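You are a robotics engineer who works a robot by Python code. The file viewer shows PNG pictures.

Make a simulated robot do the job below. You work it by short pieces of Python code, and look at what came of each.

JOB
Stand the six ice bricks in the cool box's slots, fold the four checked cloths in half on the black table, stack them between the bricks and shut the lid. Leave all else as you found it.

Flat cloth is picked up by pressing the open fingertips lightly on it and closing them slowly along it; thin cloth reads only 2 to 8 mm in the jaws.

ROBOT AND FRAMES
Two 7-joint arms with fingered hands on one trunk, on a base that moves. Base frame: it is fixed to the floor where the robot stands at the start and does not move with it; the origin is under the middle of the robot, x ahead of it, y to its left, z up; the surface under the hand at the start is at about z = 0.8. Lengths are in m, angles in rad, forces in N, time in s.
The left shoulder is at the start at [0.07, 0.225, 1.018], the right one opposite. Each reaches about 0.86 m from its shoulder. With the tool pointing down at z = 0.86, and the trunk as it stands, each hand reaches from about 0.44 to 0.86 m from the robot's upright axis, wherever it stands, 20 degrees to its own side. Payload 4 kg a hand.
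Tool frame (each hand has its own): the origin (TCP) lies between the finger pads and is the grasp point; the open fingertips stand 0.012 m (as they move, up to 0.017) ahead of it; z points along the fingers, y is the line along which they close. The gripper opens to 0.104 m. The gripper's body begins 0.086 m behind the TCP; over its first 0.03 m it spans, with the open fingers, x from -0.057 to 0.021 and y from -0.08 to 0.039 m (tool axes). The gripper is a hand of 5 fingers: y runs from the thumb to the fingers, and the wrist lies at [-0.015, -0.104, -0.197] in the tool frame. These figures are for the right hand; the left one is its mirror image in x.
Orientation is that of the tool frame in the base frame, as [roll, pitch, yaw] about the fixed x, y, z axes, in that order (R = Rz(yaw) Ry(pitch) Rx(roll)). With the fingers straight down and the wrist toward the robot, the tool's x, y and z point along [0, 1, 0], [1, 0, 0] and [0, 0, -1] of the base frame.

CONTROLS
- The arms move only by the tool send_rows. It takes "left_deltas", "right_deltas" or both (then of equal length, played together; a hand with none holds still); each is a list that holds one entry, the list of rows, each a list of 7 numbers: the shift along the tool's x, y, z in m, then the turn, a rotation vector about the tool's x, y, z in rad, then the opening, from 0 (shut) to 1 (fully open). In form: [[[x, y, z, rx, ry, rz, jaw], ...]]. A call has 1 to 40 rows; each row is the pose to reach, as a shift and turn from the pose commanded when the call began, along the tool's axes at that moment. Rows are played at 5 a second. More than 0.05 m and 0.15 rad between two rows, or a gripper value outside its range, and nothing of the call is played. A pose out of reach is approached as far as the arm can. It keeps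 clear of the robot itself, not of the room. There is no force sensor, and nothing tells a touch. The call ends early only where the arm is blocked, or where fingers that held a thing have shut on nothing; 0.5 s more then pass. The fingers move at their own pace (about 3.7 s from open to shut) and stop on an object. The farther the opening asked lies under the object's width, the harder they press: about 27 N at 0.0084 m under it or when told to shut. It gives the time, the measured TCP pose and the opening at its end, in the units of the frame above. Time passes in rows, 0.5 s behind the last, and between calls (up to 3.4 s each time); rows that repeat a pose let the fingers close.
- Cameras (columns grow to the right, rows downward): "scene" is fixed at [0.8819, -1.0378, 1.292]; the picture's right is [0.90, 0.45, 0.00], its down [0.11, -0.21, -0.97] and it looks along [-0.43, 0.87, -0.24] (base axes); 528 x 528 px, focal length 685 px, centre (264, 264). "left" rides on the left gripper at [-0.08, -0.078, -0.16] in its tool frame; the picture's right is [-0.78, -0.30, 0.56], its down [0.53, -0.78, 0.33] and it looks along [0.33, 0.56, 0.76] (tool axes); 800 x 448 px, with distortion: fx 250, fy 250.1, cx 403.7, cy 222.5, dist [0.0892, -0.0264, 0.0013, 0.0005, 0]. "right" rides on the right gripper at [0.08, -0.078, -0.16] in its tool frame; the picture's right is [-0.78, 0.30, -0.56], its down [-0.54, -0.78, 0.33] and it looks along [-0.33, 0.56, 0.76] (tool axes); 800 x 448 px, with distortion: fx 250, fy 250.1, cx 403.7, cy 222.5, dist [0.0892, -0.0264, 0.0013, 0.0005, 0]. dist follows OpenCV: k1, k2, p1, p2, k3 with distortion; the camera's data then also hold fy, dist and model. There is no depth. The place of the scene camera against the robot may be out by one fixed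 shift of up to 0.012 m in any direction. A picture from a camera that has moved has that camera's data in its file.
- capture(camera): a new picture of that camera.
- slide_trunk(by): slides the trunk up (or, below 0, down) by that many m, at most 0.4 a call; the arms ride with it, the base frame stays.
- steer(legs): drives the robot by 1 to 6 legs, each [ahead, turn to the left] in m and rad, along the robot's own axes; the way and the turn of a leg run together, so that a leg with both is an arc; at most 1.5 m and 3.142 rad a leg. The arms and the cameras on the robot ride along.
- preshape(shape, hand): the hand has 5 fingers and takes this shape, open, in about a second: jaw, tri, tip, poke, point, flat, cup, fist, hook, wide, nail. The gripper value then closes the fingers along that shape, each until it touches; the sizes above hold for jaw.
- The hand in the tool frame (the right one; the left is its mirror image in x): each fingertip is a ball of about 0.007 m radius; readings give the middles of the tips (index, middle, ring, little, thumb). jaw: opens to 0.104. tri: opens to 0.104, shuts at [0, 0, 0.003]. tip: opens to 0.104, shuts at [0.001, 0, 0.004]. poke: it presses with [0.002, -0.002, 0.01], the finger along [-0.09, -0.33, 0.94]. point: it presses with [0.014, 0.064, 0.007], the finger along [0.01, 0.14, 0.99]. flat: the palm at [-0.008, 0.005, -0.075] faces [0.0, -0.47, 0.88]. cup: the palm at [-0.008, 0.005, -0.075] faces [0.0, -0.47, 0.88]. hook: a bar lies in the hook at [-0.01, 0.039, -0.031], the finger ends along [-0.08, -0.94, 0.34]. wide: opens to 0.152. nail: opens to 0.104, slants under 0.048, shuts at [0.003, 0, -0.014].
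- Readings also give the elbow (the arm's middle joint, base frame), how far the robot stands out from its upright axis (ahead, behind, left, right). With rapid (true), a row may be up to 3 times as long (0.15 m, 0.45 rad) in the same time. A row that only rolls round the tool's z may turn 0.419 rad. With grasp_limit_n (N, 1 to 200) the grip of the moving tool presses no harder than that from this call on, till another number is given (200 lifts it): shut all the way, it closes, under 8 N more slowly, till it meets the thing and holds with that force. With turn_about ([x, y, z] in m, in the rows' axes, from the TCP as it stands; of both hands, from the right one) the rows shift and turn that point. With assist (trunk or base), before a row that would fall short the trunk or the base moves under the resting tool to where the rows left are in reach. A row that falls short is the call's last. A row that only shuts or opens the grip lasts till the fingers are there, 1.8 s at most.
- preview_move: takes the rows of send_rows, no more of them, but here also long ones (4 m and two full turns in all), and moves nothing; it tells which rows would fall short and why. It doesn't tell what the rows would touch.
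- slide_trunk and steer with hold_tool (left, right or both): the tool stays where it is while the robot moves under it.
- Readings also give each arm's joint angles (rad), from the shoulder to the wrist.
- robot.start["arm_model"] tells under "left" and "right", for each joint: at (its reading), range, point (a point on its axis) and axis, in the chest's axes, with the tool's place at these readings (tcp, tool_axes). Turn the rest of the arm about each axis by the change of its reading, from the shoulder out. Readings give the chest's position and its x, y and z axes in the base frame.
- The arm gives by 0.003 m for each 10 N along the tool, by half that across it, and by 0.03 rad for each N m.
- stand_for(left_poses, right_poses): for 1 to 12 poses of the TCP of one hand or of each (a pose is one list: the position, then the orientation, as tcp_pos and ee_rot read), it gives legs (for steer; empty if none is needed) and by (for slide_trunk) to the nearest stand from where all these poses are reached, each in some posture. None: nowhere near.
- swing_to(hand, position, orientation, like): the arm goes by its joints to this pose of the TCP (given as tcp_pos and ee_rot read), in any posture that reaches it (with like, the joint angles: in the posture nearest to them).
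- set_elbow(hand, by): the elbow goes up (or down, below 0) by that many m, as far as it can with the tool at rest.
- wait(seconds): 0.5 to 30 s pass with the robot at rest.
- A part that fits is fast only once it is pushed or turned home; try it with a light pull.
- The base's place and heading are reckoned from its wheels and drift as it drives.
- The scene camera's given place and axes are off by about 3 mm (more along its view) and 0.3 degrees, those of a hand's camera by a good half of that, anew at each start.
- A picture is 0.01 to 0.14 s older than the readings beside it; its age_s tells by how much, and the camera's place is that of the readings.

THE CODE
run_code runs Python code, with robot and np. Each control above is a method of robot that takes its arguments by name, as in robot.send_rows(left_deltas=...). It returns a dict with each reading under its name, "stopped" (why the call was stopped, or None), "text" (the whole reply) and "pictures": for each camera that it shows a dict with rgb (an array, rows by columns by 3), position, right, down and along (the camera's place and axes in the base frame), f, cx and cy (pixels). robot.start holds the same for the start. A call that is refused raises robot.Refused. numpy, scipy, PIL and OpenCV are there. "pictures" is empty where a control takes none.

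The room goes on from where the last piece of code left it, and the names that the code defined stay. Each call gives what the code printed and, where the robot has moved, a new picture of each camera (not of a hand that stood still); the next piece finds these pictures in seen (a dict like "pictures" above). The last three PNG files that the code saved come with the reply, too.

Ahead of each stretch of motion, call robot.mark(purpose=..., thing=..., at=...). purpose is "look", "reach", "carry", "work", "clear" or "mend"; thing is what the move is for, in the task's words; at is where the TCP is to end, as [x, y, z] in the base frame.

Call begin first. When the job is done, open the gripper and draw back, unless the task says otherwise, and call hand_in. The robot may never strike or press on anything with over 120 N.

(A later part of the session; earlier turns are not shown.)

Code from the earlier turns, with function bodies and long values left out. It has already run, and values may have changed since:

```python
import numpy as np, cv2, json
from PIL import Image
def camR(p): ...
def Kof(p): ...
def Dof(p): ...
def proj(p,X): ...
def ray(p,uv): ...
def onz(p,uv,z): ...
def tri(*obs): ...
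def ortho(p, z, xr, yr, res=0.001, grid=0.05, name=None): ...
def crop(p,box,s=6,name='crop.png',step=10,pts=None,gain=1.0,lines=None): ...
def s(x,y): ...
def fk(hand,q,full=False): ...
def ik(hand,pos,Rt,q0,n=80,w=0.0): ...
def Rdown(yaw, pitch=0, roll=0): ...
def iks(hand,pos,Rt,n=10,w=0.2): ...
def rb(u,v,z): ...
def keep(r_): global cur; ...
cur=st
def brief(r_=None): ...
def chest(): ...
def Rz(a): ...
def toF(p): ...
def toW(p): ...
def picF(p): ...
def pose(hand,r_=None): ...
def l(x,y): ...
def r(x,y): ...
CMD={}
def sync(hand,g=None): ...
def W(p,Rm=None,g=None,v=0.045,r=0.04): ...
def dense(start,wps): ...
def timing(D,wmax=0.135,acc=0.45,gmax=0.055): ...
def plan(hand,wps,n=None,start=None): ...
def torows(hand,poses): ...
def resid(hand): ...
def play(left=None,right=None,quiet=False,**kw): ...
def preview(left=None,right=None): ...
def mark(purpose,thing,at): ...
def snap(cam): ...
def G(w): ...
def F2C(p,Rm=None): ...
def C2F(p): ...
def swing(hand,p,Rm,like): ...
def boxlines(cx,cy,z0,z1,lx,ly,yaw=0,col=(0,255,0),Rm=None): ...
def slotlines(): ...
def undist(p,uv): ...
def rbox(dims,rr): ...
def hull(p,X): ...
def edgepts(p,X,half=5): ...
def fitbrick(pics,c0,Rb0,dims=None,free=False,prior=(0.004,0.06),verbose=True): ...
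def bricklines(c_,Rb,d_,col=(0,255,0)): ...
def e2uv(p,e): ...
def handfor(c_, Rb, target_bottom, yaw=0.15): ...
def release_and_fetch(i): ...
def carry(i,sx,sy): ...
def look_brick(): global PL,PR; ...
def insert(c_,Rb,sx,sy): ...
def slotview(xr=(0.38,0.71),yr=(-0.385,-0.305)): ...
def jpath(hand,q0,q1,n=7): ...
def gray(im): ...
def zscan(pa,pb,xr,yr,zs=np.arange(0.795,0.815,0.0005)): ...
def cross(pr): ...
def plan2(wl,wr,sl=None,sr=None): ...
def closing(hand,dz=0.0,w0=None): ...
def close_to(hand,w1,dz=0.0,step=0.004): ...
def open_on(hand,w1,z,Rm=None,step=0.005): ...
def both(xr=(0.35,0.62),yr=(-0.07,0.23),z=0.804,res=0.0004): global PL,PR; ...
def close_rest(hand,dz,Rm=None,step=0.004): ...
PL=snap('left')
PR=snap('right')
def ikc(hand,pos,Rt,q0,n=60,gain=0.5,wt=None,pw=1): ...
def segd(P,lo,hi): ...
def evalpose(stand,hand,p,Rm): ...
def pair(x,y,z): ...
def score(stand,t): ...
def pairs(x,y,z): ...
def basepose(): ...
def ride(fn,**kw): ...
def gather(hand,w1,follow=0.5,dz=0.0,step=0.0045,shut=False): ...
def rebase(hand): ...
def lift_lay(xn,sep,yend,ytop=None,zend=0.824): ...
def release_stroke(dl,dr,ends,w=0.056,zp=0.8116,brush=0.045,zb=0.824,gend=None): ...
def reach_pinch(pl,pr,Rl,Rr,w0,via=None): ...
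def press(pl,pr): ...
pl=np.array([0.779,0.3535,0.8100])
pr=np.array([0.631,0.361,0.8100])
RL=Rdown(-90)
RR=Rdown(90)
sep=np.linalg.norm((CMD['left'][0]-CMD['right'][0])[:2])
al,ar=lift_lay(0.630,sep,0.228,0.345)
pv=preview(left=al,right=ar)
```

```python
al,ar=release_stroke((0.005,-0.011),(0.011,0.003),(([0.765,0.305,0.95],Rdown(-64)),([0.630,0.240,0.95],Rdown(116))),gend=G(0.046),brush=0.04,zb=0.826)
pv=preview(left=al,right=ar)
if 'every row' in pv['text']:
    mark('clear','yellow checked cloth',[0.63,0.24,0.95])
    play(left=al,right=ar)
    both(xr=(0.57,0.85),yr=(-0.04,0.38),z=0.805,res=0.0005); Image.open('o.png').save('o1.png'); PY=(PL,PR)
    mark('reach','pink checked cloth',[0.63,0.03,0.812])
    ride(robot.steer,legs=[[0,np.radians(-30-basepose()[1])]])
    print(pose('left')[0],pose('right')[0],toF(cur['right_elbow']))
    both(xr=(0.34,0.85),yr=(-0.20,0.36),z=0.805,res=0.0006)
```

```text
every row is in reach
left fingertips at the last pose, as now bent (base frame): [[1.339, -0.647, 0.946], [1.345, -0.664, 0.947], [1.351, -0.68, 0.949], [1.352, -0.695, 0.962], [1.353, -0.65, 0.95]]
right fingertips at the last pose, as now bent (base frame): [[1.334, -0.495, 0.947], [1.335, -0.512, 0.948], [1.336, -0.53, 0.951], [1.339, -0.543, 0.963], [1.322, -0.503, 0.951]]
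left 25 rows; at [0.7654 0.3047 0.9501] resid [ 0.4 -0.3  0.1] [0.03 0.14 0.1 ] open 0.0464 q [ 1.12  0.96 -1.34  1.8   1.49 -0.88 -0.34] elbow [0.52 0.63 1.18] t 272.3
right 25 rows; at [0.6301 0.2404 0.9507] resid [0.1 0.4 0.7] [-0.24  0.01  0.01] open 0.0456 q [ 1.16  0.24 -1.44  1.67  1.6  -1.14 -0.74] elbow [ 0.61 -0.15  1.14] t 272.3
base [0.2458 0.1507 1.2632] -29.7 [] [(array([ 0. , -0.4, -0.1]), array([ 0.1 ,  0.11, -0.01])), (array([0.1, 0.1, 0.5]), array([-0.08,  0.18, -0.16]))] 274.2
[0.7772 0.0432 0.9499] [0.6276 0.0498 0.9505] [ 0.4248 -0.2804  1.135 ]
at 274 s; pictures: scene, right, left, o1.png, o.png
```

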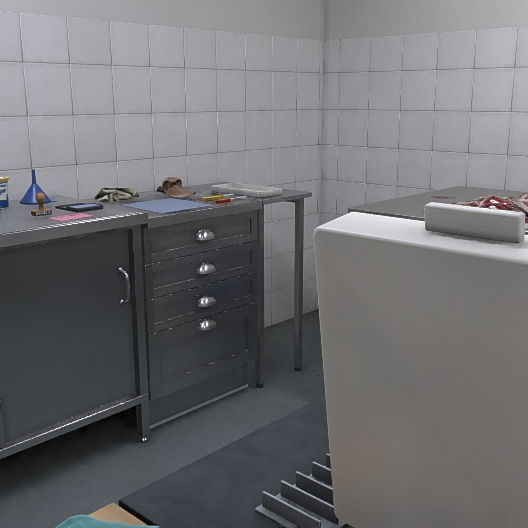

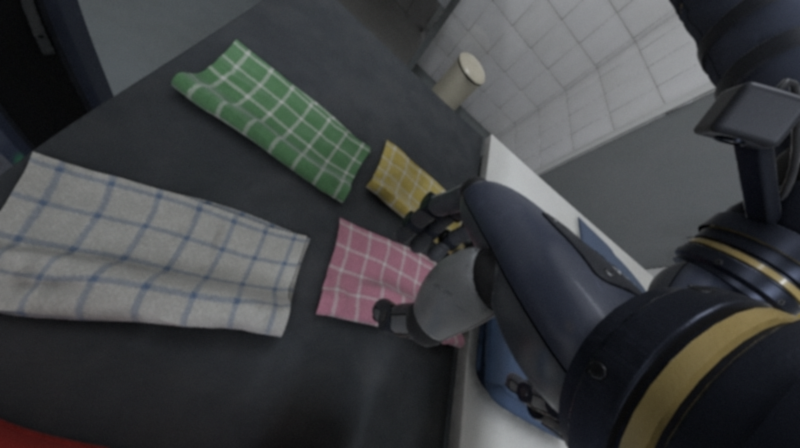

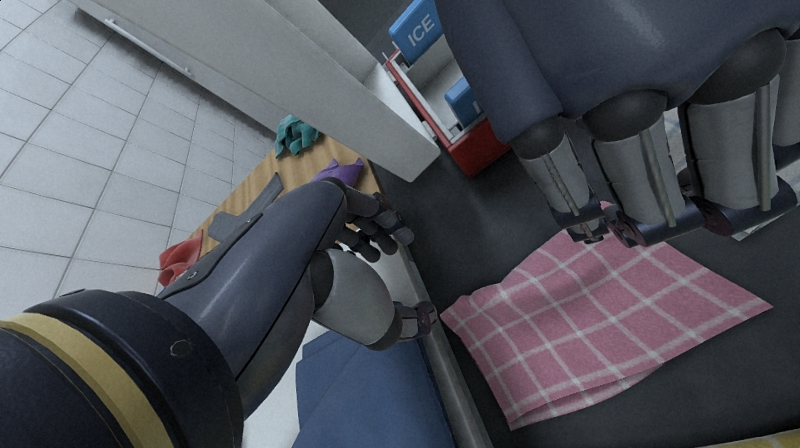

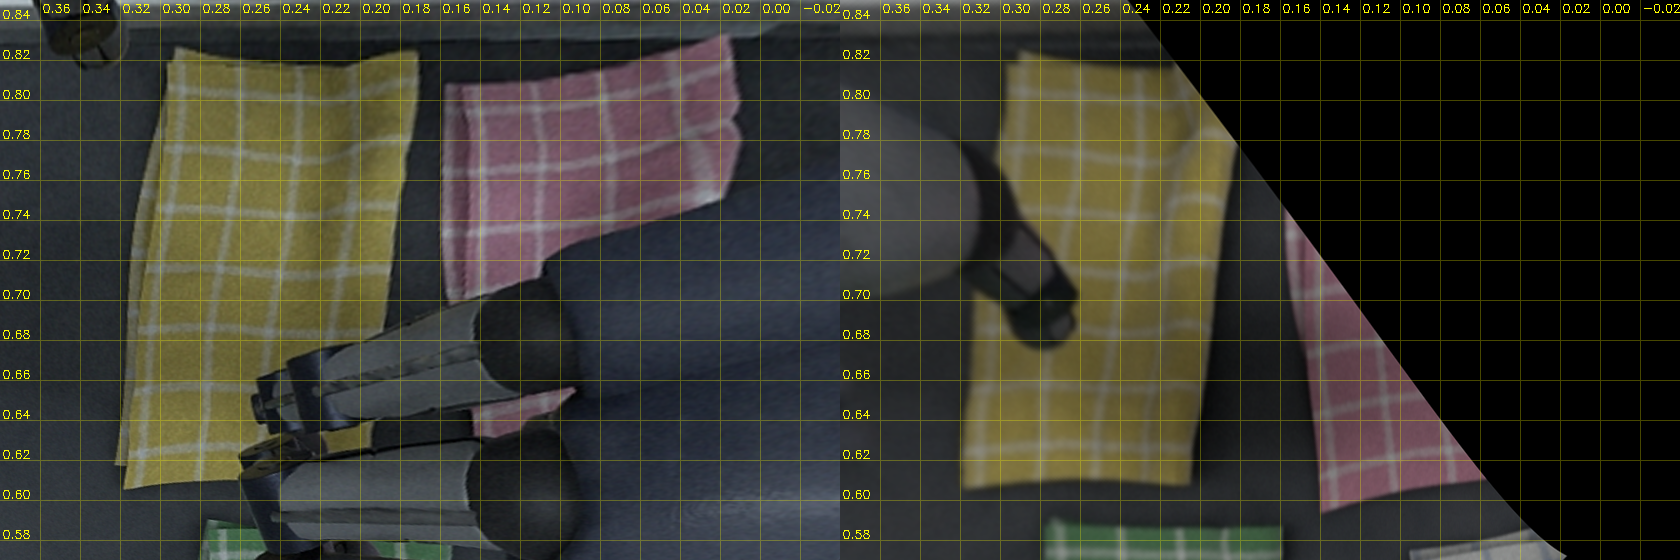

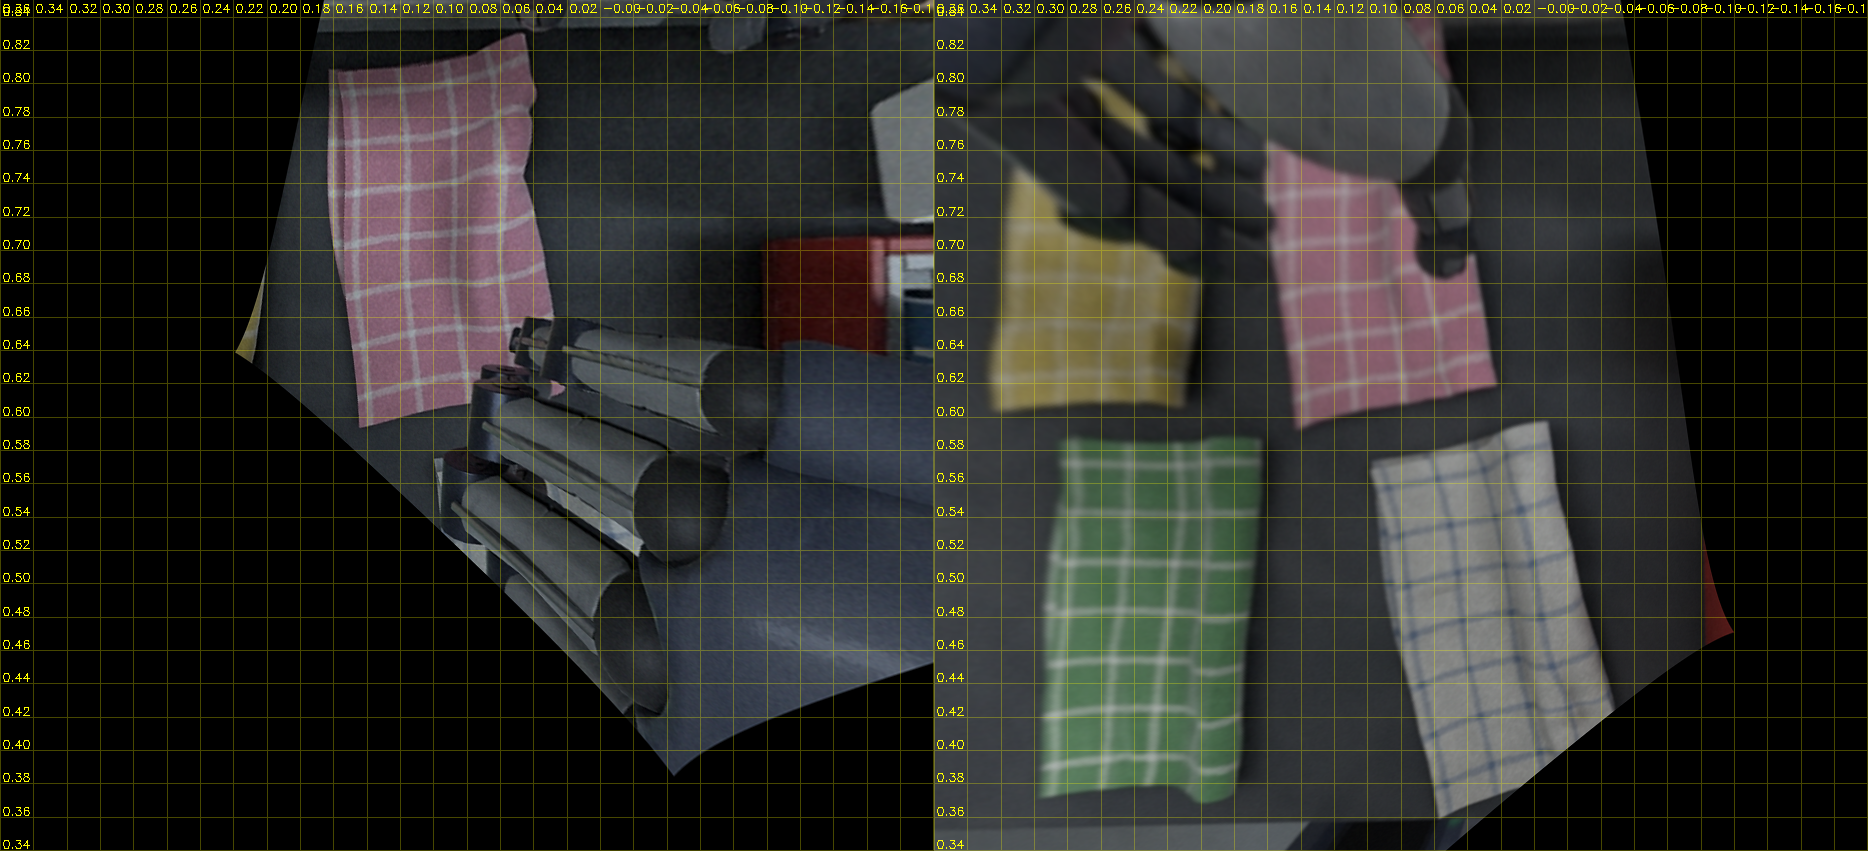

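```python
PT=(PL,PR)
def crease_reach(cf,cn,yaw,w0=0.044,inn=0.036,zp=0.8112,via=None):
    # cf, cn: points (x,y) on the crease's outer side at the far and near hand
    nrm=np.array([-np.sin(np.radians(yaw)),np.cos(np.radians(yaw)),0]); h_=w0/2+0.007
    pl=np.array([*cf,zp])+nrm*(inn-h_); pr=np.array([*cn,zp])+nrm*(inn-h_)
    Rl,Rr=Rdown(-90+yaw,0.6),Rdown(90+yaw,0.6)
    wl=(via[0] if via else [])+[W(pl+[0,0,0.05],Rl,G(w0),r=0.02),W(pl+[0,0,0.008],v=0.02)]
    wr=(via[1] if via else [])+[W(pr+[0,0,0.05],Rr,G(w0),r=0.02),W(pr+[0,0,0.008],v=0.02)]
    return pl,pr,plan2(wl,wr)
def crease_close(w0=0.044):
    gl=gather('left',0.012,-1.25,0.0004,step=0.004,shut=True); gr=gather('right',0.012,1.0,0.0006,step=0.004,shut=True)
    play(left=gl,right=gr); print(cur['left_fingertips']); print(cur['right_fingertips'])
def box_path(ox=0.0,oy=0.0,zf=0.0,sep=None,xn=0.462):
    sep=sep or np.linalg.norm((CMD['left'][0]-CMD['right'][0])[:2]); out=[]
    ym=(CMD['left'][0][1]+CMD['right'][0][1])/2; xm=CMD['right'][0][0]
    for hand,dx,Rm in(('left',sep,Rdown(-90)),('right',0,Rdown(90))):
        p=CMD[hand][0]; x=xn+ox+dx
        ws=[W(p+[0,0.012,0.06],v=0.022,r=0.02),W([(p[0]+xm+dx)/2,(p[1]+ym)/2+0.025,0.95],v=0.03,r=0.04),W([x,min(ym,0.06)-0.05,1.05],Rm,v=0.035,r=0.05),W([x,-0.205+oy,1.045],v=0.03,r=0.025),W([x,-0.205+oy,1.0],v=0.022)]
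        out.append(ws)
    return out
pl,pr,(al,ar)=crease_reach((0.779,0.041),(0.641,0.027),5)
mark('reach','pink checked cloth',pr)
sl,sr=CMD['left'],CMD['right']; CMD['left'],CMD['right']=list(al[-1]),list(ar[-1]); wl,wr=box_path(0.003,0.006); CMD['left'],CMD['right']=sl,sr
for w_ in(wl,wr): w_+=[W([w_[-1]['p'][0],-0.17,0.92]),W([w_[-1]['p'][0],-0.262,0.838])]
bl,br=plan2(wl,wr,al[-1],ar[-1])
pv=preview(left=al+bl,right=ar+br)
if 'every row' in pv['text']:
    play(left=al,right=ar); press(pl,pr); crease_close()
    both(xr=(0.58,0.85),yr=(-0.07,0.23))
```

```text
every row is in reach
left fingertips at the last pose, as now bent (base frame): [[0.816, -0.338, 0.834], [0.812, -0.354, 0.834], [0.807, -0.371, 0.837], [0.801, -0.385, 0.849], [0.874, -0.359, 0.835]]
right fingertips at the last pose, as now bent (base frame): [[0.91, -0.218, 0.835], [0.906, -0.235, 0.835], [0.903, -0.251, 0.839], [0.901, -0.266, 0.851], [0.85, -0.208, 0.836]]
left 6 rows; at [0.7781 0.0474 0.8188] resid [-0.3 -0.6 -0.4] [ 0.2   0.25 -0.21] open 0.0448 q [ 0.89  0.87 -1.39  1.62  1.3  -0.61 -0.3 ] elbow [0.69 0.43 1.12] t 275.8
right 6 rows; at [0.6401 0.0334 0.8194] resid [-0.2 -0.5  0.2] [-0.02  0.29 -0.42] open 0.044 q [ 0.98  0.16 -1.5   1.32  1.62 -1.09 -1.19] elbow [ 0.41 -0.24  1.08] t 275.8
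left 2 rows; at [0.7779 0.0477 0.8125] resid [-0.5 -0.3  1.3] [ 0.21  0.13 -0.21] open 0.0448 q [ 0.9   0.87 -1.42  1.61  1.31 -0.59 -0.31] elbow [0.69 0.43 1.12] t 276.7
right 2 rows; at [0.64   0.0339 0.8131] resid [-0.4 -0.   1.9] [ 0.1   0.24 -0.42] open 0.044 q [ 0.96  0.16 -1.5   1.3   1.62 -1.08 -1.21] elbow [ 0.41 -0.24  1.08] t 276.7
left 9 rows; at [0.7761 0.0667 0.812 ] resid [-0.6 -1.2  0.4] [0.21 0.13 0.19] open 0.01 q [ 0.88  0.92 -1.42  1.65  1.31 -0.57 -0.31] elbow [0.69 0.45 1.13] t 279.4
right 9 rows; at [0.6387 0.0492 0.8127] resid [-0.3 -0.7  0.9] [-0.02  0.29 -0.42] open 0.01 q [ 0.96  0.13 -1.51  1.3   1.6  -1.07 -1.18] elbow [ 0.42 -0.23  1.08] t 279.4
[[-0.0061, 0.0097, 0.0029], [0.0107, 0.0097, 0.0024], [0.0278, 0.0084, 0.0006], [0.0426, 0.0104, -0.0124], [-0.0008, -0.0041, 0.0]]
[[0.0052, 0.0108, 0.0031], [-0.01, 0.0102, 0.0038], [-0.0281, 0.0081, 0.0005], [-0.0423, 0.0105, -0.0115], [0.001, -0.0027, 0.0001]]
at 280 s; pictures: scene, right, left, o.png
```

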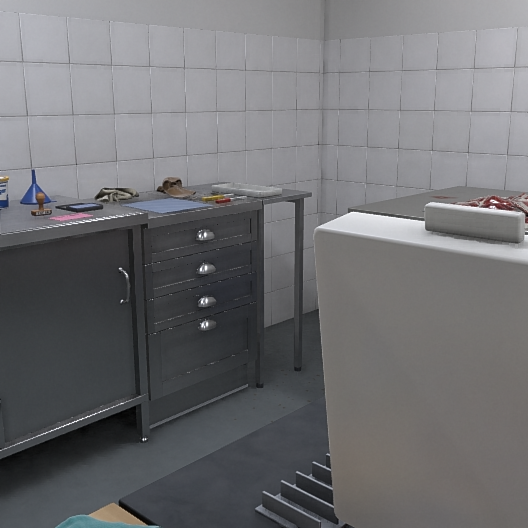

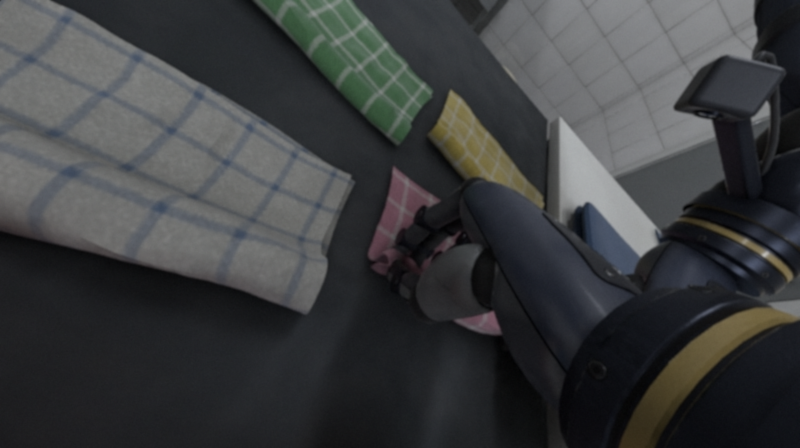

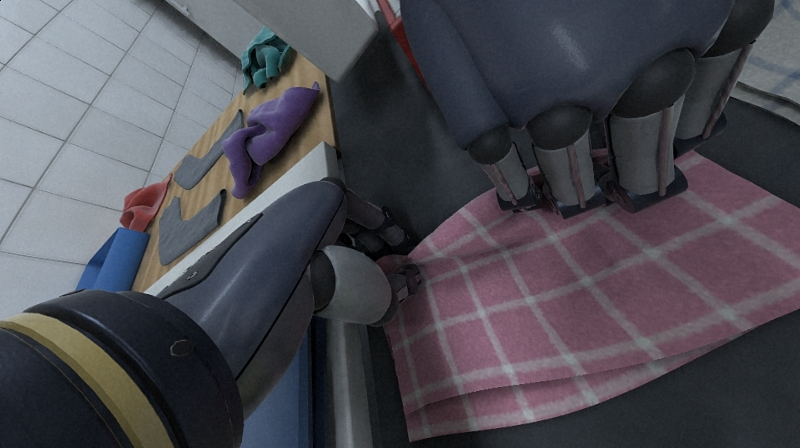

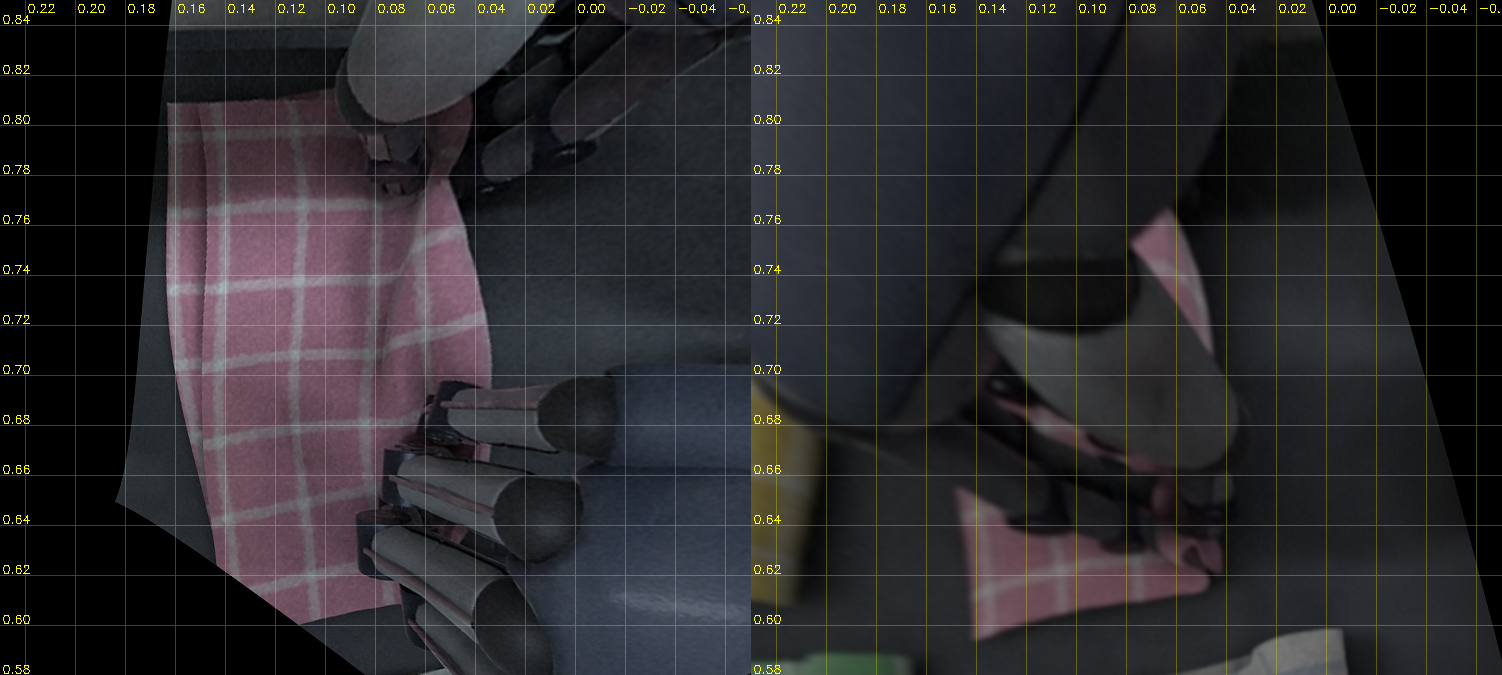

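```python
al,ar=plan2(*box_path(0.003,0.006))
mark('carry','pink checked cloth',[0.465,-0.255,0.838])
play(left=al,right=ar)
PL=snap('left'); PR=snap('right')
Image.fromarray(np.hstack([ortho(P_,0.872,(0.36,0.74),(-0.40,-0.08),0.0005,0.02) for P_ in(PL,PR)])).save('o.png')
```

```text
left 21 rows; at [ 0.6037 -0.2001  0.9995] resid [-0.1 -1.1 -0.5] [0.21 0.17 0.09] open 0.0064 q [ 1.26  0.21 -1.41  1.67  1.03 -1.1   0.42] elbow [0.71 0.2  1.16] t 284.5
right 21 rows; at [ 0.4645 -0.1994  1.001 ] resid [-0.5 -0.4  1. ] [ 0.09 -0.   -0.11] open 0.0044 q [ 1.09  1.1  -1.21  2.05  1.96 -1.37 -1.24] elbow [ 0.18 -0.4   1.19] t 284.5
at 285 s; pictures: scene, right, left, o.png
```

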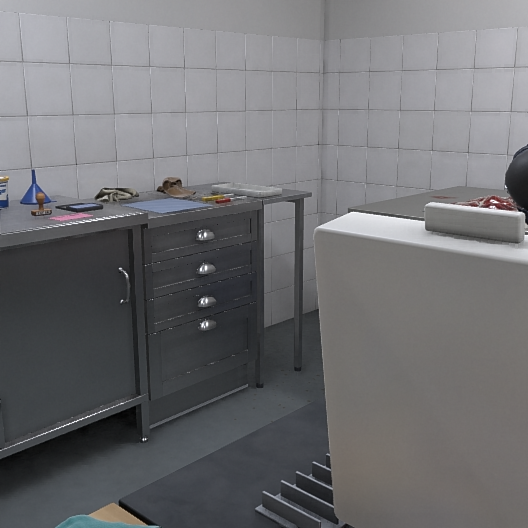

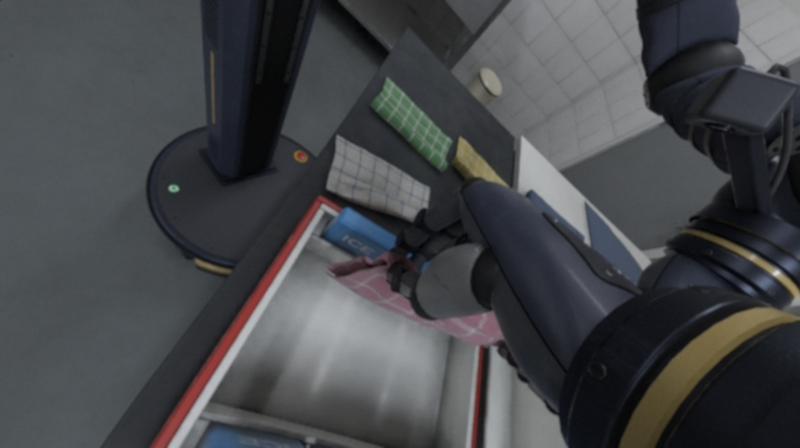

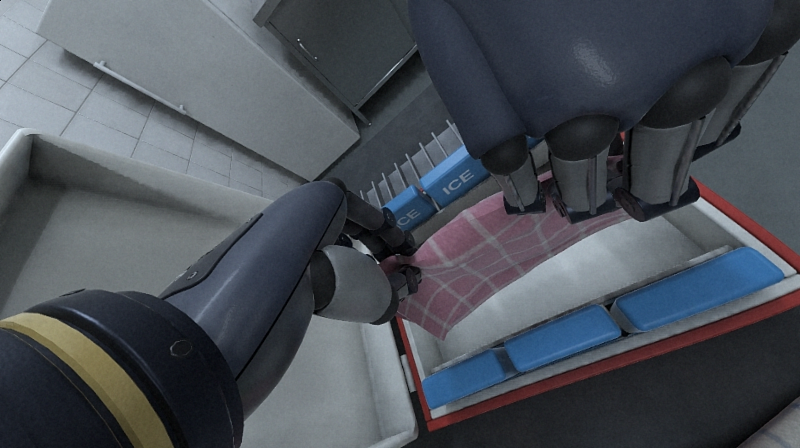

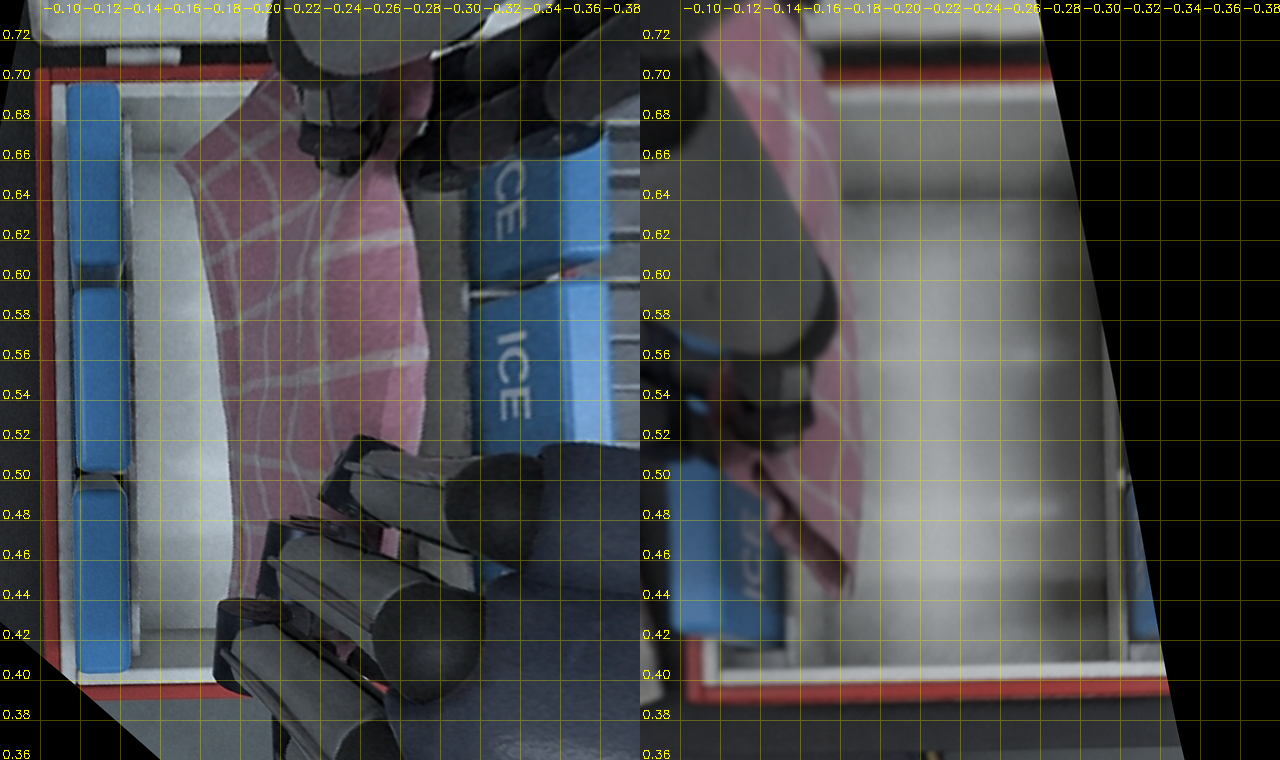

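```python
def lay_in(dz=0.0,yend=-0.260,xn=0.468):
    sep=CMD['left'][0][0]-CMD['right'][0][0]; out=[]
    for x,oy in((xn+sep,0.002),(xn,-0.001)):
        out.append([W([x,-0.197+oy,0.94+dz],v=0.02,r=0.01),W([x,-0.186+oy,0.914+dz],v=0.014,r=0.008),W([x,yend+0.014+oy,0.851+dz],v=0.014,r=0.012),W([x,yend+oy,0.838+dz],v=0.012)])
    return plan2(*out)
def boxview():
    global PL,PR
    PL=snap('left'); PR=snap('right')
    Image.fromarray(np.hstack([ortho(P_,0.822,(0.39,0.70),(-0.35,-0.12),0.0004,0.02) for P_ in(PL,PR)])).save('o.png')
al,ar=lay_in()
pv=preview(left=al,right=ar)
if 'every row' in pv['text']:
    play(left=al,right=ar); boxview()
```

```text
every row is in reach
left fingertips at the last pose, as now bent (base frame): [[0.839, -0.347, 0.834], [0.837, -0.364, 0.836], [0.836, -0.381, 0.837], [0.831, -0.394, 0.85], [0.85, -0.355, 0.837]]
right fingertips at the last pose, as now bent (base frame): [[0.891, -0.217, 0.835], [0.886, -0.232, 0.836], [0.878, -0.248, 0.838], [0.875, -0.263, 0.851], [0.876, -0.218, 0.838]]
left 14 rows; at [ 0.6062 -0.2591  0.8373] resid [-0.6 -1.1 -0.7] [ 0.21  0.29 -0.02] open 0.0048 q [ 1.03 -0.02 -1.53  1.16  0.93 -0.77  0.22] elbow [0.65 0.15 1.1 ] t 289.5
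right 14 rows; at [ 0.4673 -0.2614  0.8389] resid [-0.7 -0.4  0.9] [ 0.21 -0.   -0.23] open 0.0044 q [ 0.86  1.01 -1.31  1.65  1.85 -1.23 -1.66] elbow [ 0.19 -0.39  1.14] t 289.5
at 289 s; pictures: scene, right, left, o.png
```

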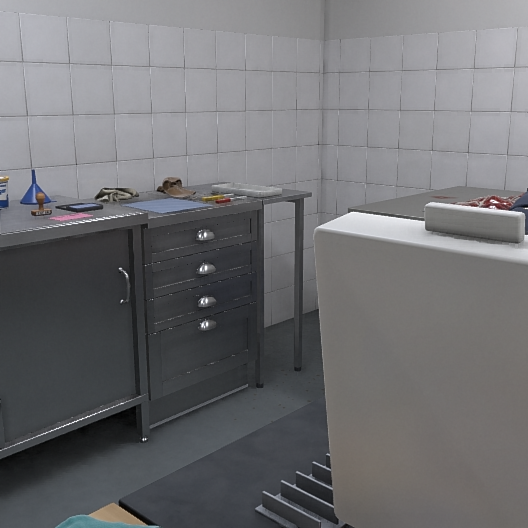

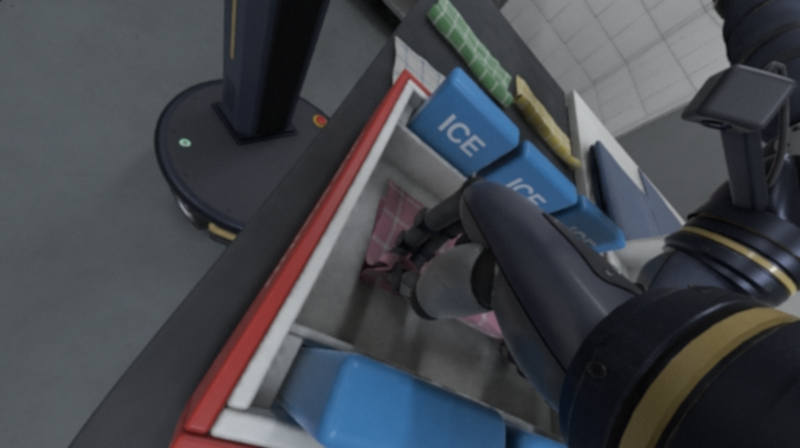

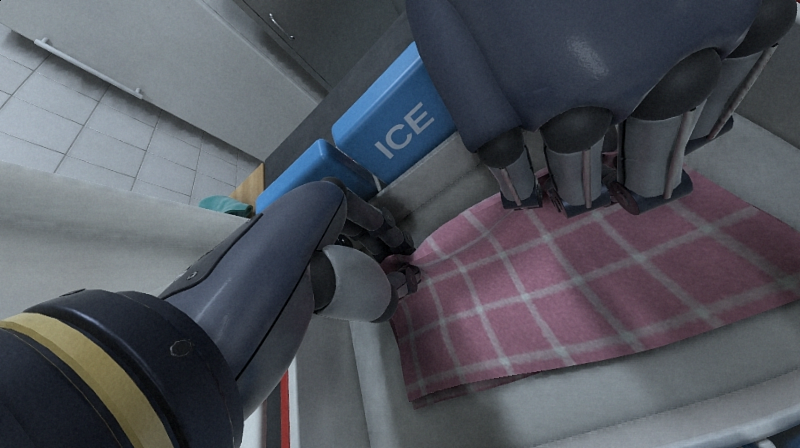

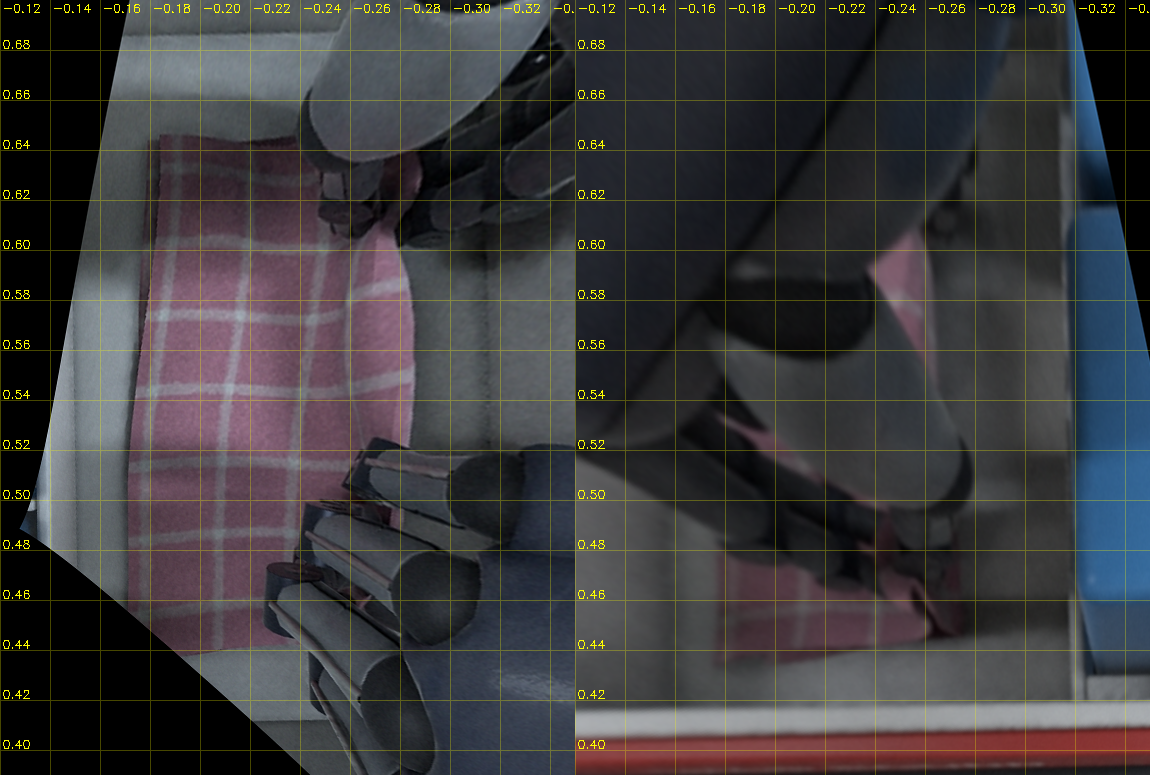

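```python
def leave_box(ends,w=0.036,brush=0.012,gend=G(0.044)):
    out=[]
    for hand,en in(('left',ends[0]),('right',ends[1])):
        p,Rm,g=CMD[hand]
        out.append([W(p+[0,0,0.001],None,G(w),r=0),W(p+[0,-brush,0.006],v=0.012,r=0.005),W([p[0],p[1]-brush+0.004,0.89],v=0.03,r=0.015),W([p[0],-0.22,0.965],r=0.03),W([p[0],-0.05,0.975],None,gend,r=0.05),W(en[0],en[1])])
    return plan2(*out)
al,ar=leave_box((([0.775,0.185,0.89],Rdown(-96)),([0.630,0.205,0.89],Rdown(84))))
pv=preview(left=al,right=ar)
if 'every row' in pv['text']:
    mark('clear','pink checked cloth',[0.468,-0.22,0.965])
    k=next(i for i,q in enumerate(ar) if q[0][2]>0.945)+1
    play(left=al[:k],right=ar[:k],quiet=True); boxview(); Image.open('o.png').save('o1.png')
    mark('reach','yellow checked cloth',[0.63,0.21,0.812])
    play(left=al[k:],right=ar[k:])
    both(xr=(0.58,0.85),yr=(0.08,0.38),z=0.812)
    print(PL['position'],PR['position'])
```

```text
every row is in reach
left fingertips at the last pose, as now bent (base frame): [[1.226, -0.62, 0.886], [1.223, -0.637, 0.888], [1.22, -0.654, 0.889], [1.213, -0.667, 0.902], [1.236, -0.63, 0.889]]
right fingertips at the last pose, as now bent (base frame): [[1.301, -0.494, 0.886], [1.293, -0.508, 0.887], [1.284, -0.523, 0.889], [1.28, -0.537, 0.902], [1.286, -0.492, 0.889]]
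left 12 rows; at [0.7748 0.1844 0.8906] resid [-0.2 -0.6  0.6] [ 0.19 -0.13  0.31] open 0.0432 q [ 0.97  1.29 -1.42  1.84  1.8  -0.71 -0.87] elbow [0.65 0.54 1.2 ] t 296.6
right 12 rows; at [0.6301 0.2048 0.8905] resid [ 0.1 -0.2  0.5] [-0.11 -0.16 -0.01] open 0.042 q [ 0.98 -0.13 -1.52  1.45  1.27 -1.04 -0.5 ] elbow [ 0.46 -0.16  1.08] t 296.6
[0.7022 0.2692 1.0509] [0.542  0.1364 1.0504]
at 297 s; pictures: scene, right, left, o1.png, o.png
```

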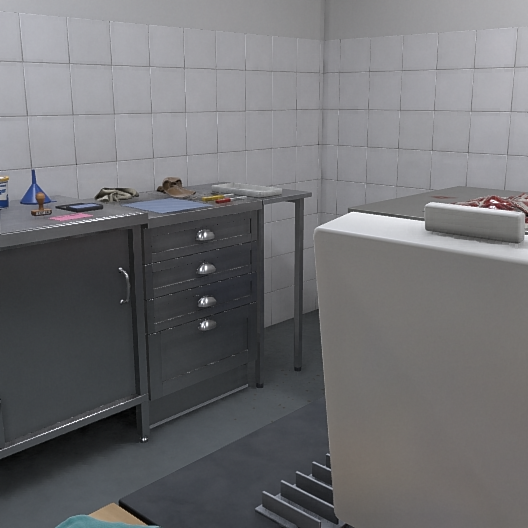

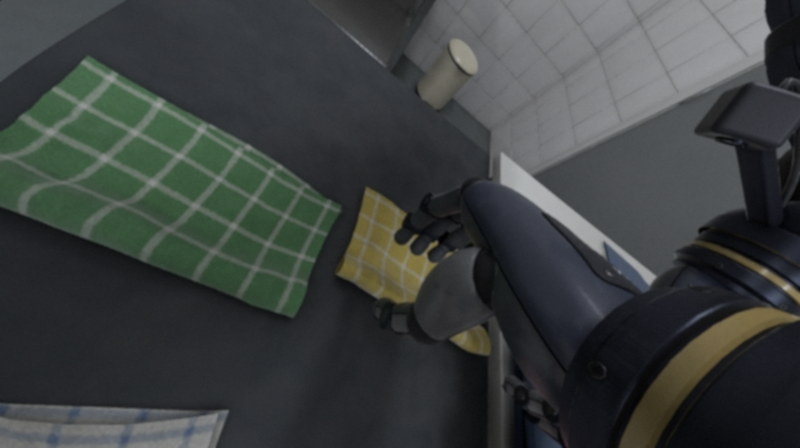

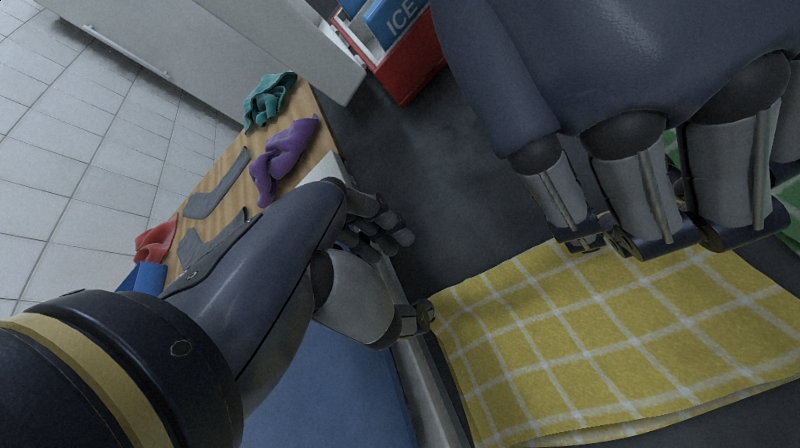

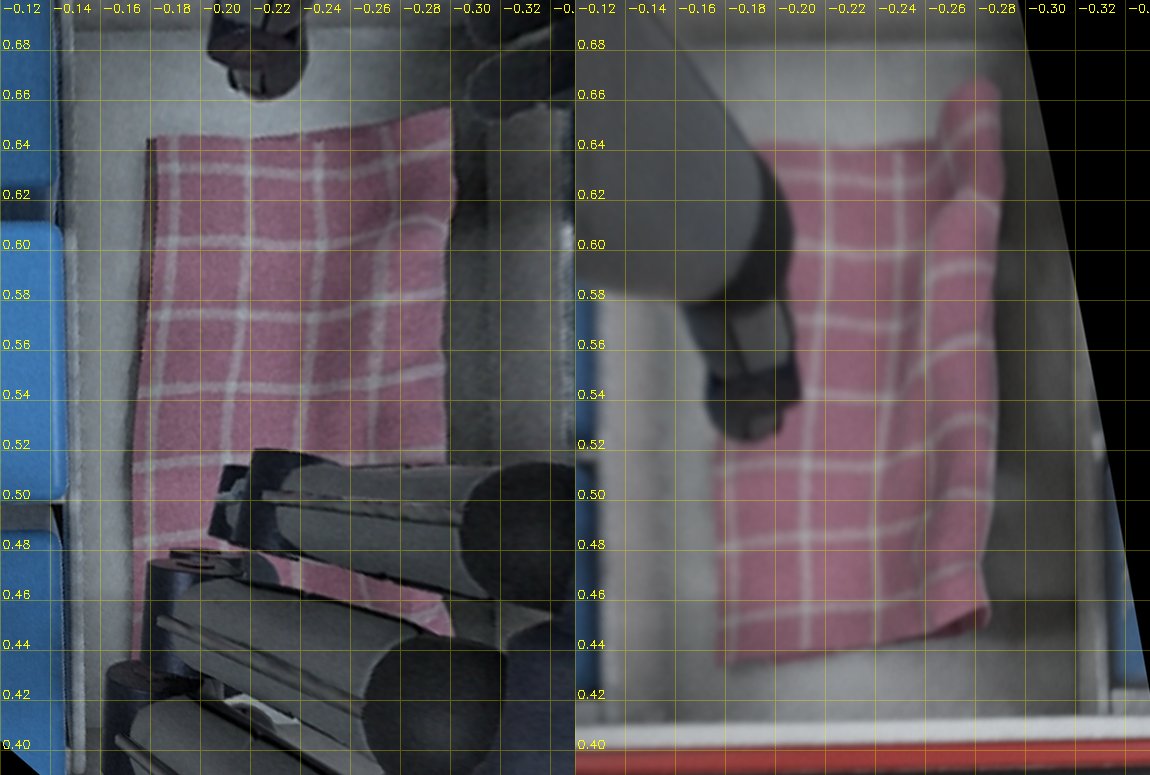

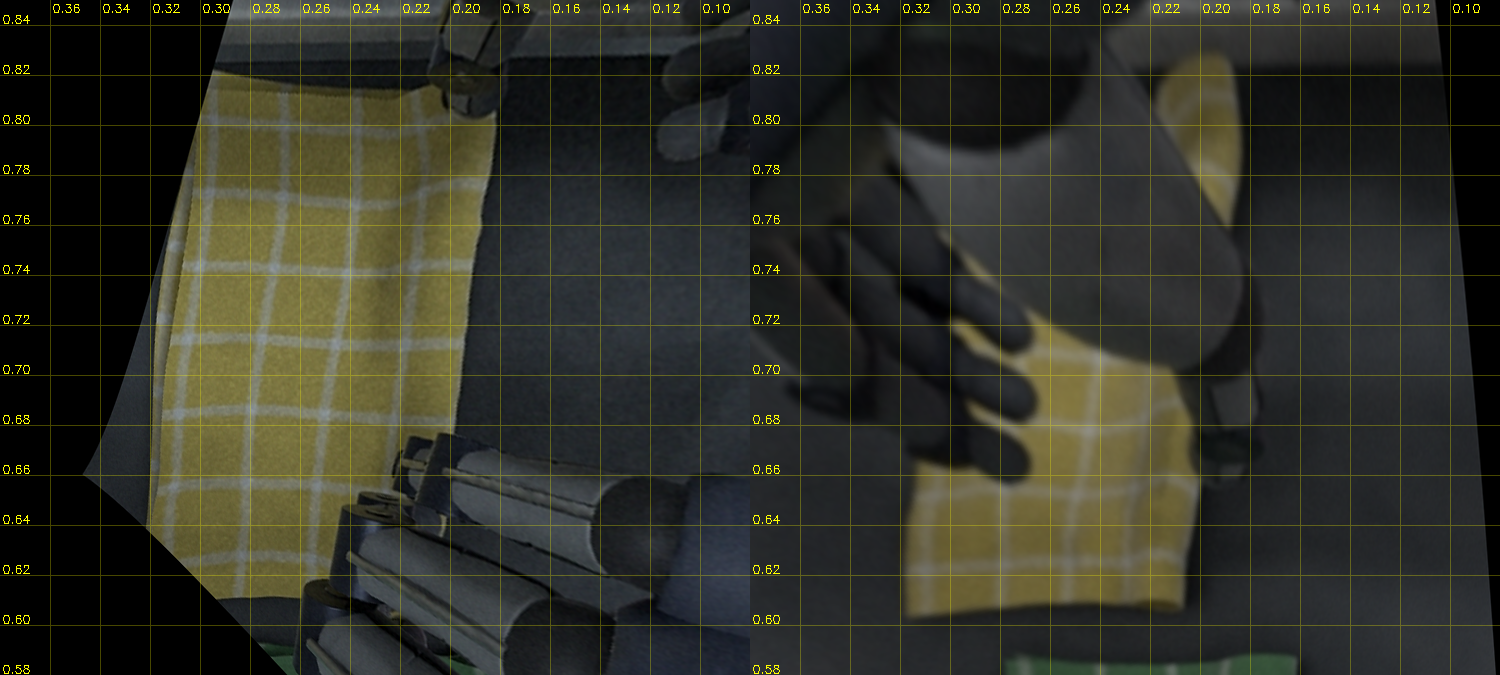

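```python
def lay_rows(dz0,dz1,yend=-0.260,xn=0.468):
    wl,wr=box_path(0.006,0.008); sep=wl[-1]['p'][0]-wr[-1]['p'][0]
    for w_,x,oy in((wl,xn+sep,0.002),(wr,xn,-0.001)):
        w_[-1]=W([x,-0.197+oy,0.94+dz0],v=0.025,r=0.01); w_[-2]['p'][0]=x; w_[-3]['p'][0]=x
        w_+=[W([x,-0.186+oy,0.914+dz0],v=0.014,r=0.008),W([x,yend+0.014+oy,0.848+dz1],v=0.014,r=0.012),W([x,yend+oy,0.838+dz1],v=0.012)]
    return plan2(wl,wr)
def take(cf,cn,yaw,name,view):
    pl,pr,_=crease_reach(cf,cn,yaw); Rl,Rr=Rdown(-90+yaw,0.6),Rdown(90+yaw,0.6)
    al,ar=plan2([W(pl+[0,0,0.035],Rl,G(0.044),r=0.015),W(pl+[0,0,0.008],v=0.02)],[W(pr+[0,0,0.035],Rr,G(0.044),r=0.015),W(pr+[0,0,0.008],v=0.02)])
    mark('reach',name,pr); play(left=al,right=ar,quiet=True); press(pl,pr); crease_close()
    both(*view); Image.open('o.png').save('o1.png')
    assert min(cur['left_gripper_width'],cur['right_gripper_width'])>0.004
take((0.779,0.186),(0.630,0.205),-6,'yellow checked cloth',((0.58,0.85),(0.08,0.38)))
al,ar=lay_rows(0.005,0.012,-0.258)
print(len(al)); pv=preview(left=al,right=ar)
if 'every row' in pv['text']:
    mark('carry','yellow checked cloth',ar[-1][0]); play(left=al,right=ar); boxview()
```

```text
left 2 rows; at [0.7789 0.1917 0.8128] resid [-0.8 -1.2  1.6] [0.42 0.19 0.3 ] open 0.0432 q [ 0.87  1.19 -1.48  1.65  1.91 -0.59 -1.09] elbow [0.66 0.52 1.17] t 299.0
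right 2 rows; at [0.631  0.2119 0.8129] resid [ 0.2 -0.1  1.7] [ 0.17 -0.13 -0.01] open 0.042 q [ 0.87 -0.17 -1.59  1.26  1.27 -0.91 -0.67] elbow [ 0.44 -0.14  1.05] t 299.0
left 9 rows; at [0.7816 0.2117 0.8123] resid [-0.3 -1.1  0.7] [0.42 0.19 0.3 ] open 0.0116 q [ 0.84  1.23 -1.46  1.64  1.97 -0.6  -1.17] elbow [0.65 0.53 1.18] t 301.7
right 9 rows; at [0.6326 0.2273 0.8129] resid [ 0.2 -0.6  1.1] [ 0.12 -0.01 -0.01] open 0.0104 q [ 0.86 -0.21 -1.59  1.22  1.26 -0.91 -0.66] elbow [ 0.45 -0.12  1.06] t 301.7
[[-0.0062, 0.0102, 0.0029], [0.0108, 0.0117, 0.0024], [0.0276, 0.0078, -0.0002], [0.0428, 0.01, -0.0115], [-0.0011, -0.0028, 0.0002]]
[[0.0062, 0.0117, 0.0033], [-0.0102, 0.0109, 0.0027], [-0.0278, 0.0095, -0.0005], [-0.0435, 0.0113, -0.0124], [0.0011, -0.0006, -0.0015]]
35
every row is in reach
left fingertips at the last pose, as now bent (base frame): [[0.838, -0.359, 0.847], [0.833, -0.375, 0.848], [0.831, -0.392, 0.85], [0.825, -0.406, 0.862], [0.849, -0.367, 0.85]]
right fingertips at the last pose, as now bent (base frame): [[0.895, -0.217, 0.848], [0.89, -0.233, 0.848], [0.883, -0.249, 0.851], [0.882, -0.264, 0.863], [0.881, -0.219, 0.852]]
left 35 rows; at [ 0.6179 -0.2579  0.8494] resid [-0.3 -1.9 -0.6] [0.02 0.11 0.21] open 0.004 q [ 1.08  0.   -1.54  1.17  0.97 -0.77  0.22] elbow [0.66 0.15 1.11] t 309.2
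right 35 rows; at [ 0.4673 -0.2595  0.8506] resid [-0.7 -0.5  0.6] [ 0.21 -0.   -0.29] open 0.0092 q [ 0.8   1.01 -1.22  1.68  1.82 -1.28 -1.62] elbow [ 0.18 -0.39  1.14] t 309.2
at 309 s; pictures: scene, right, left, o1.png, o.png
```

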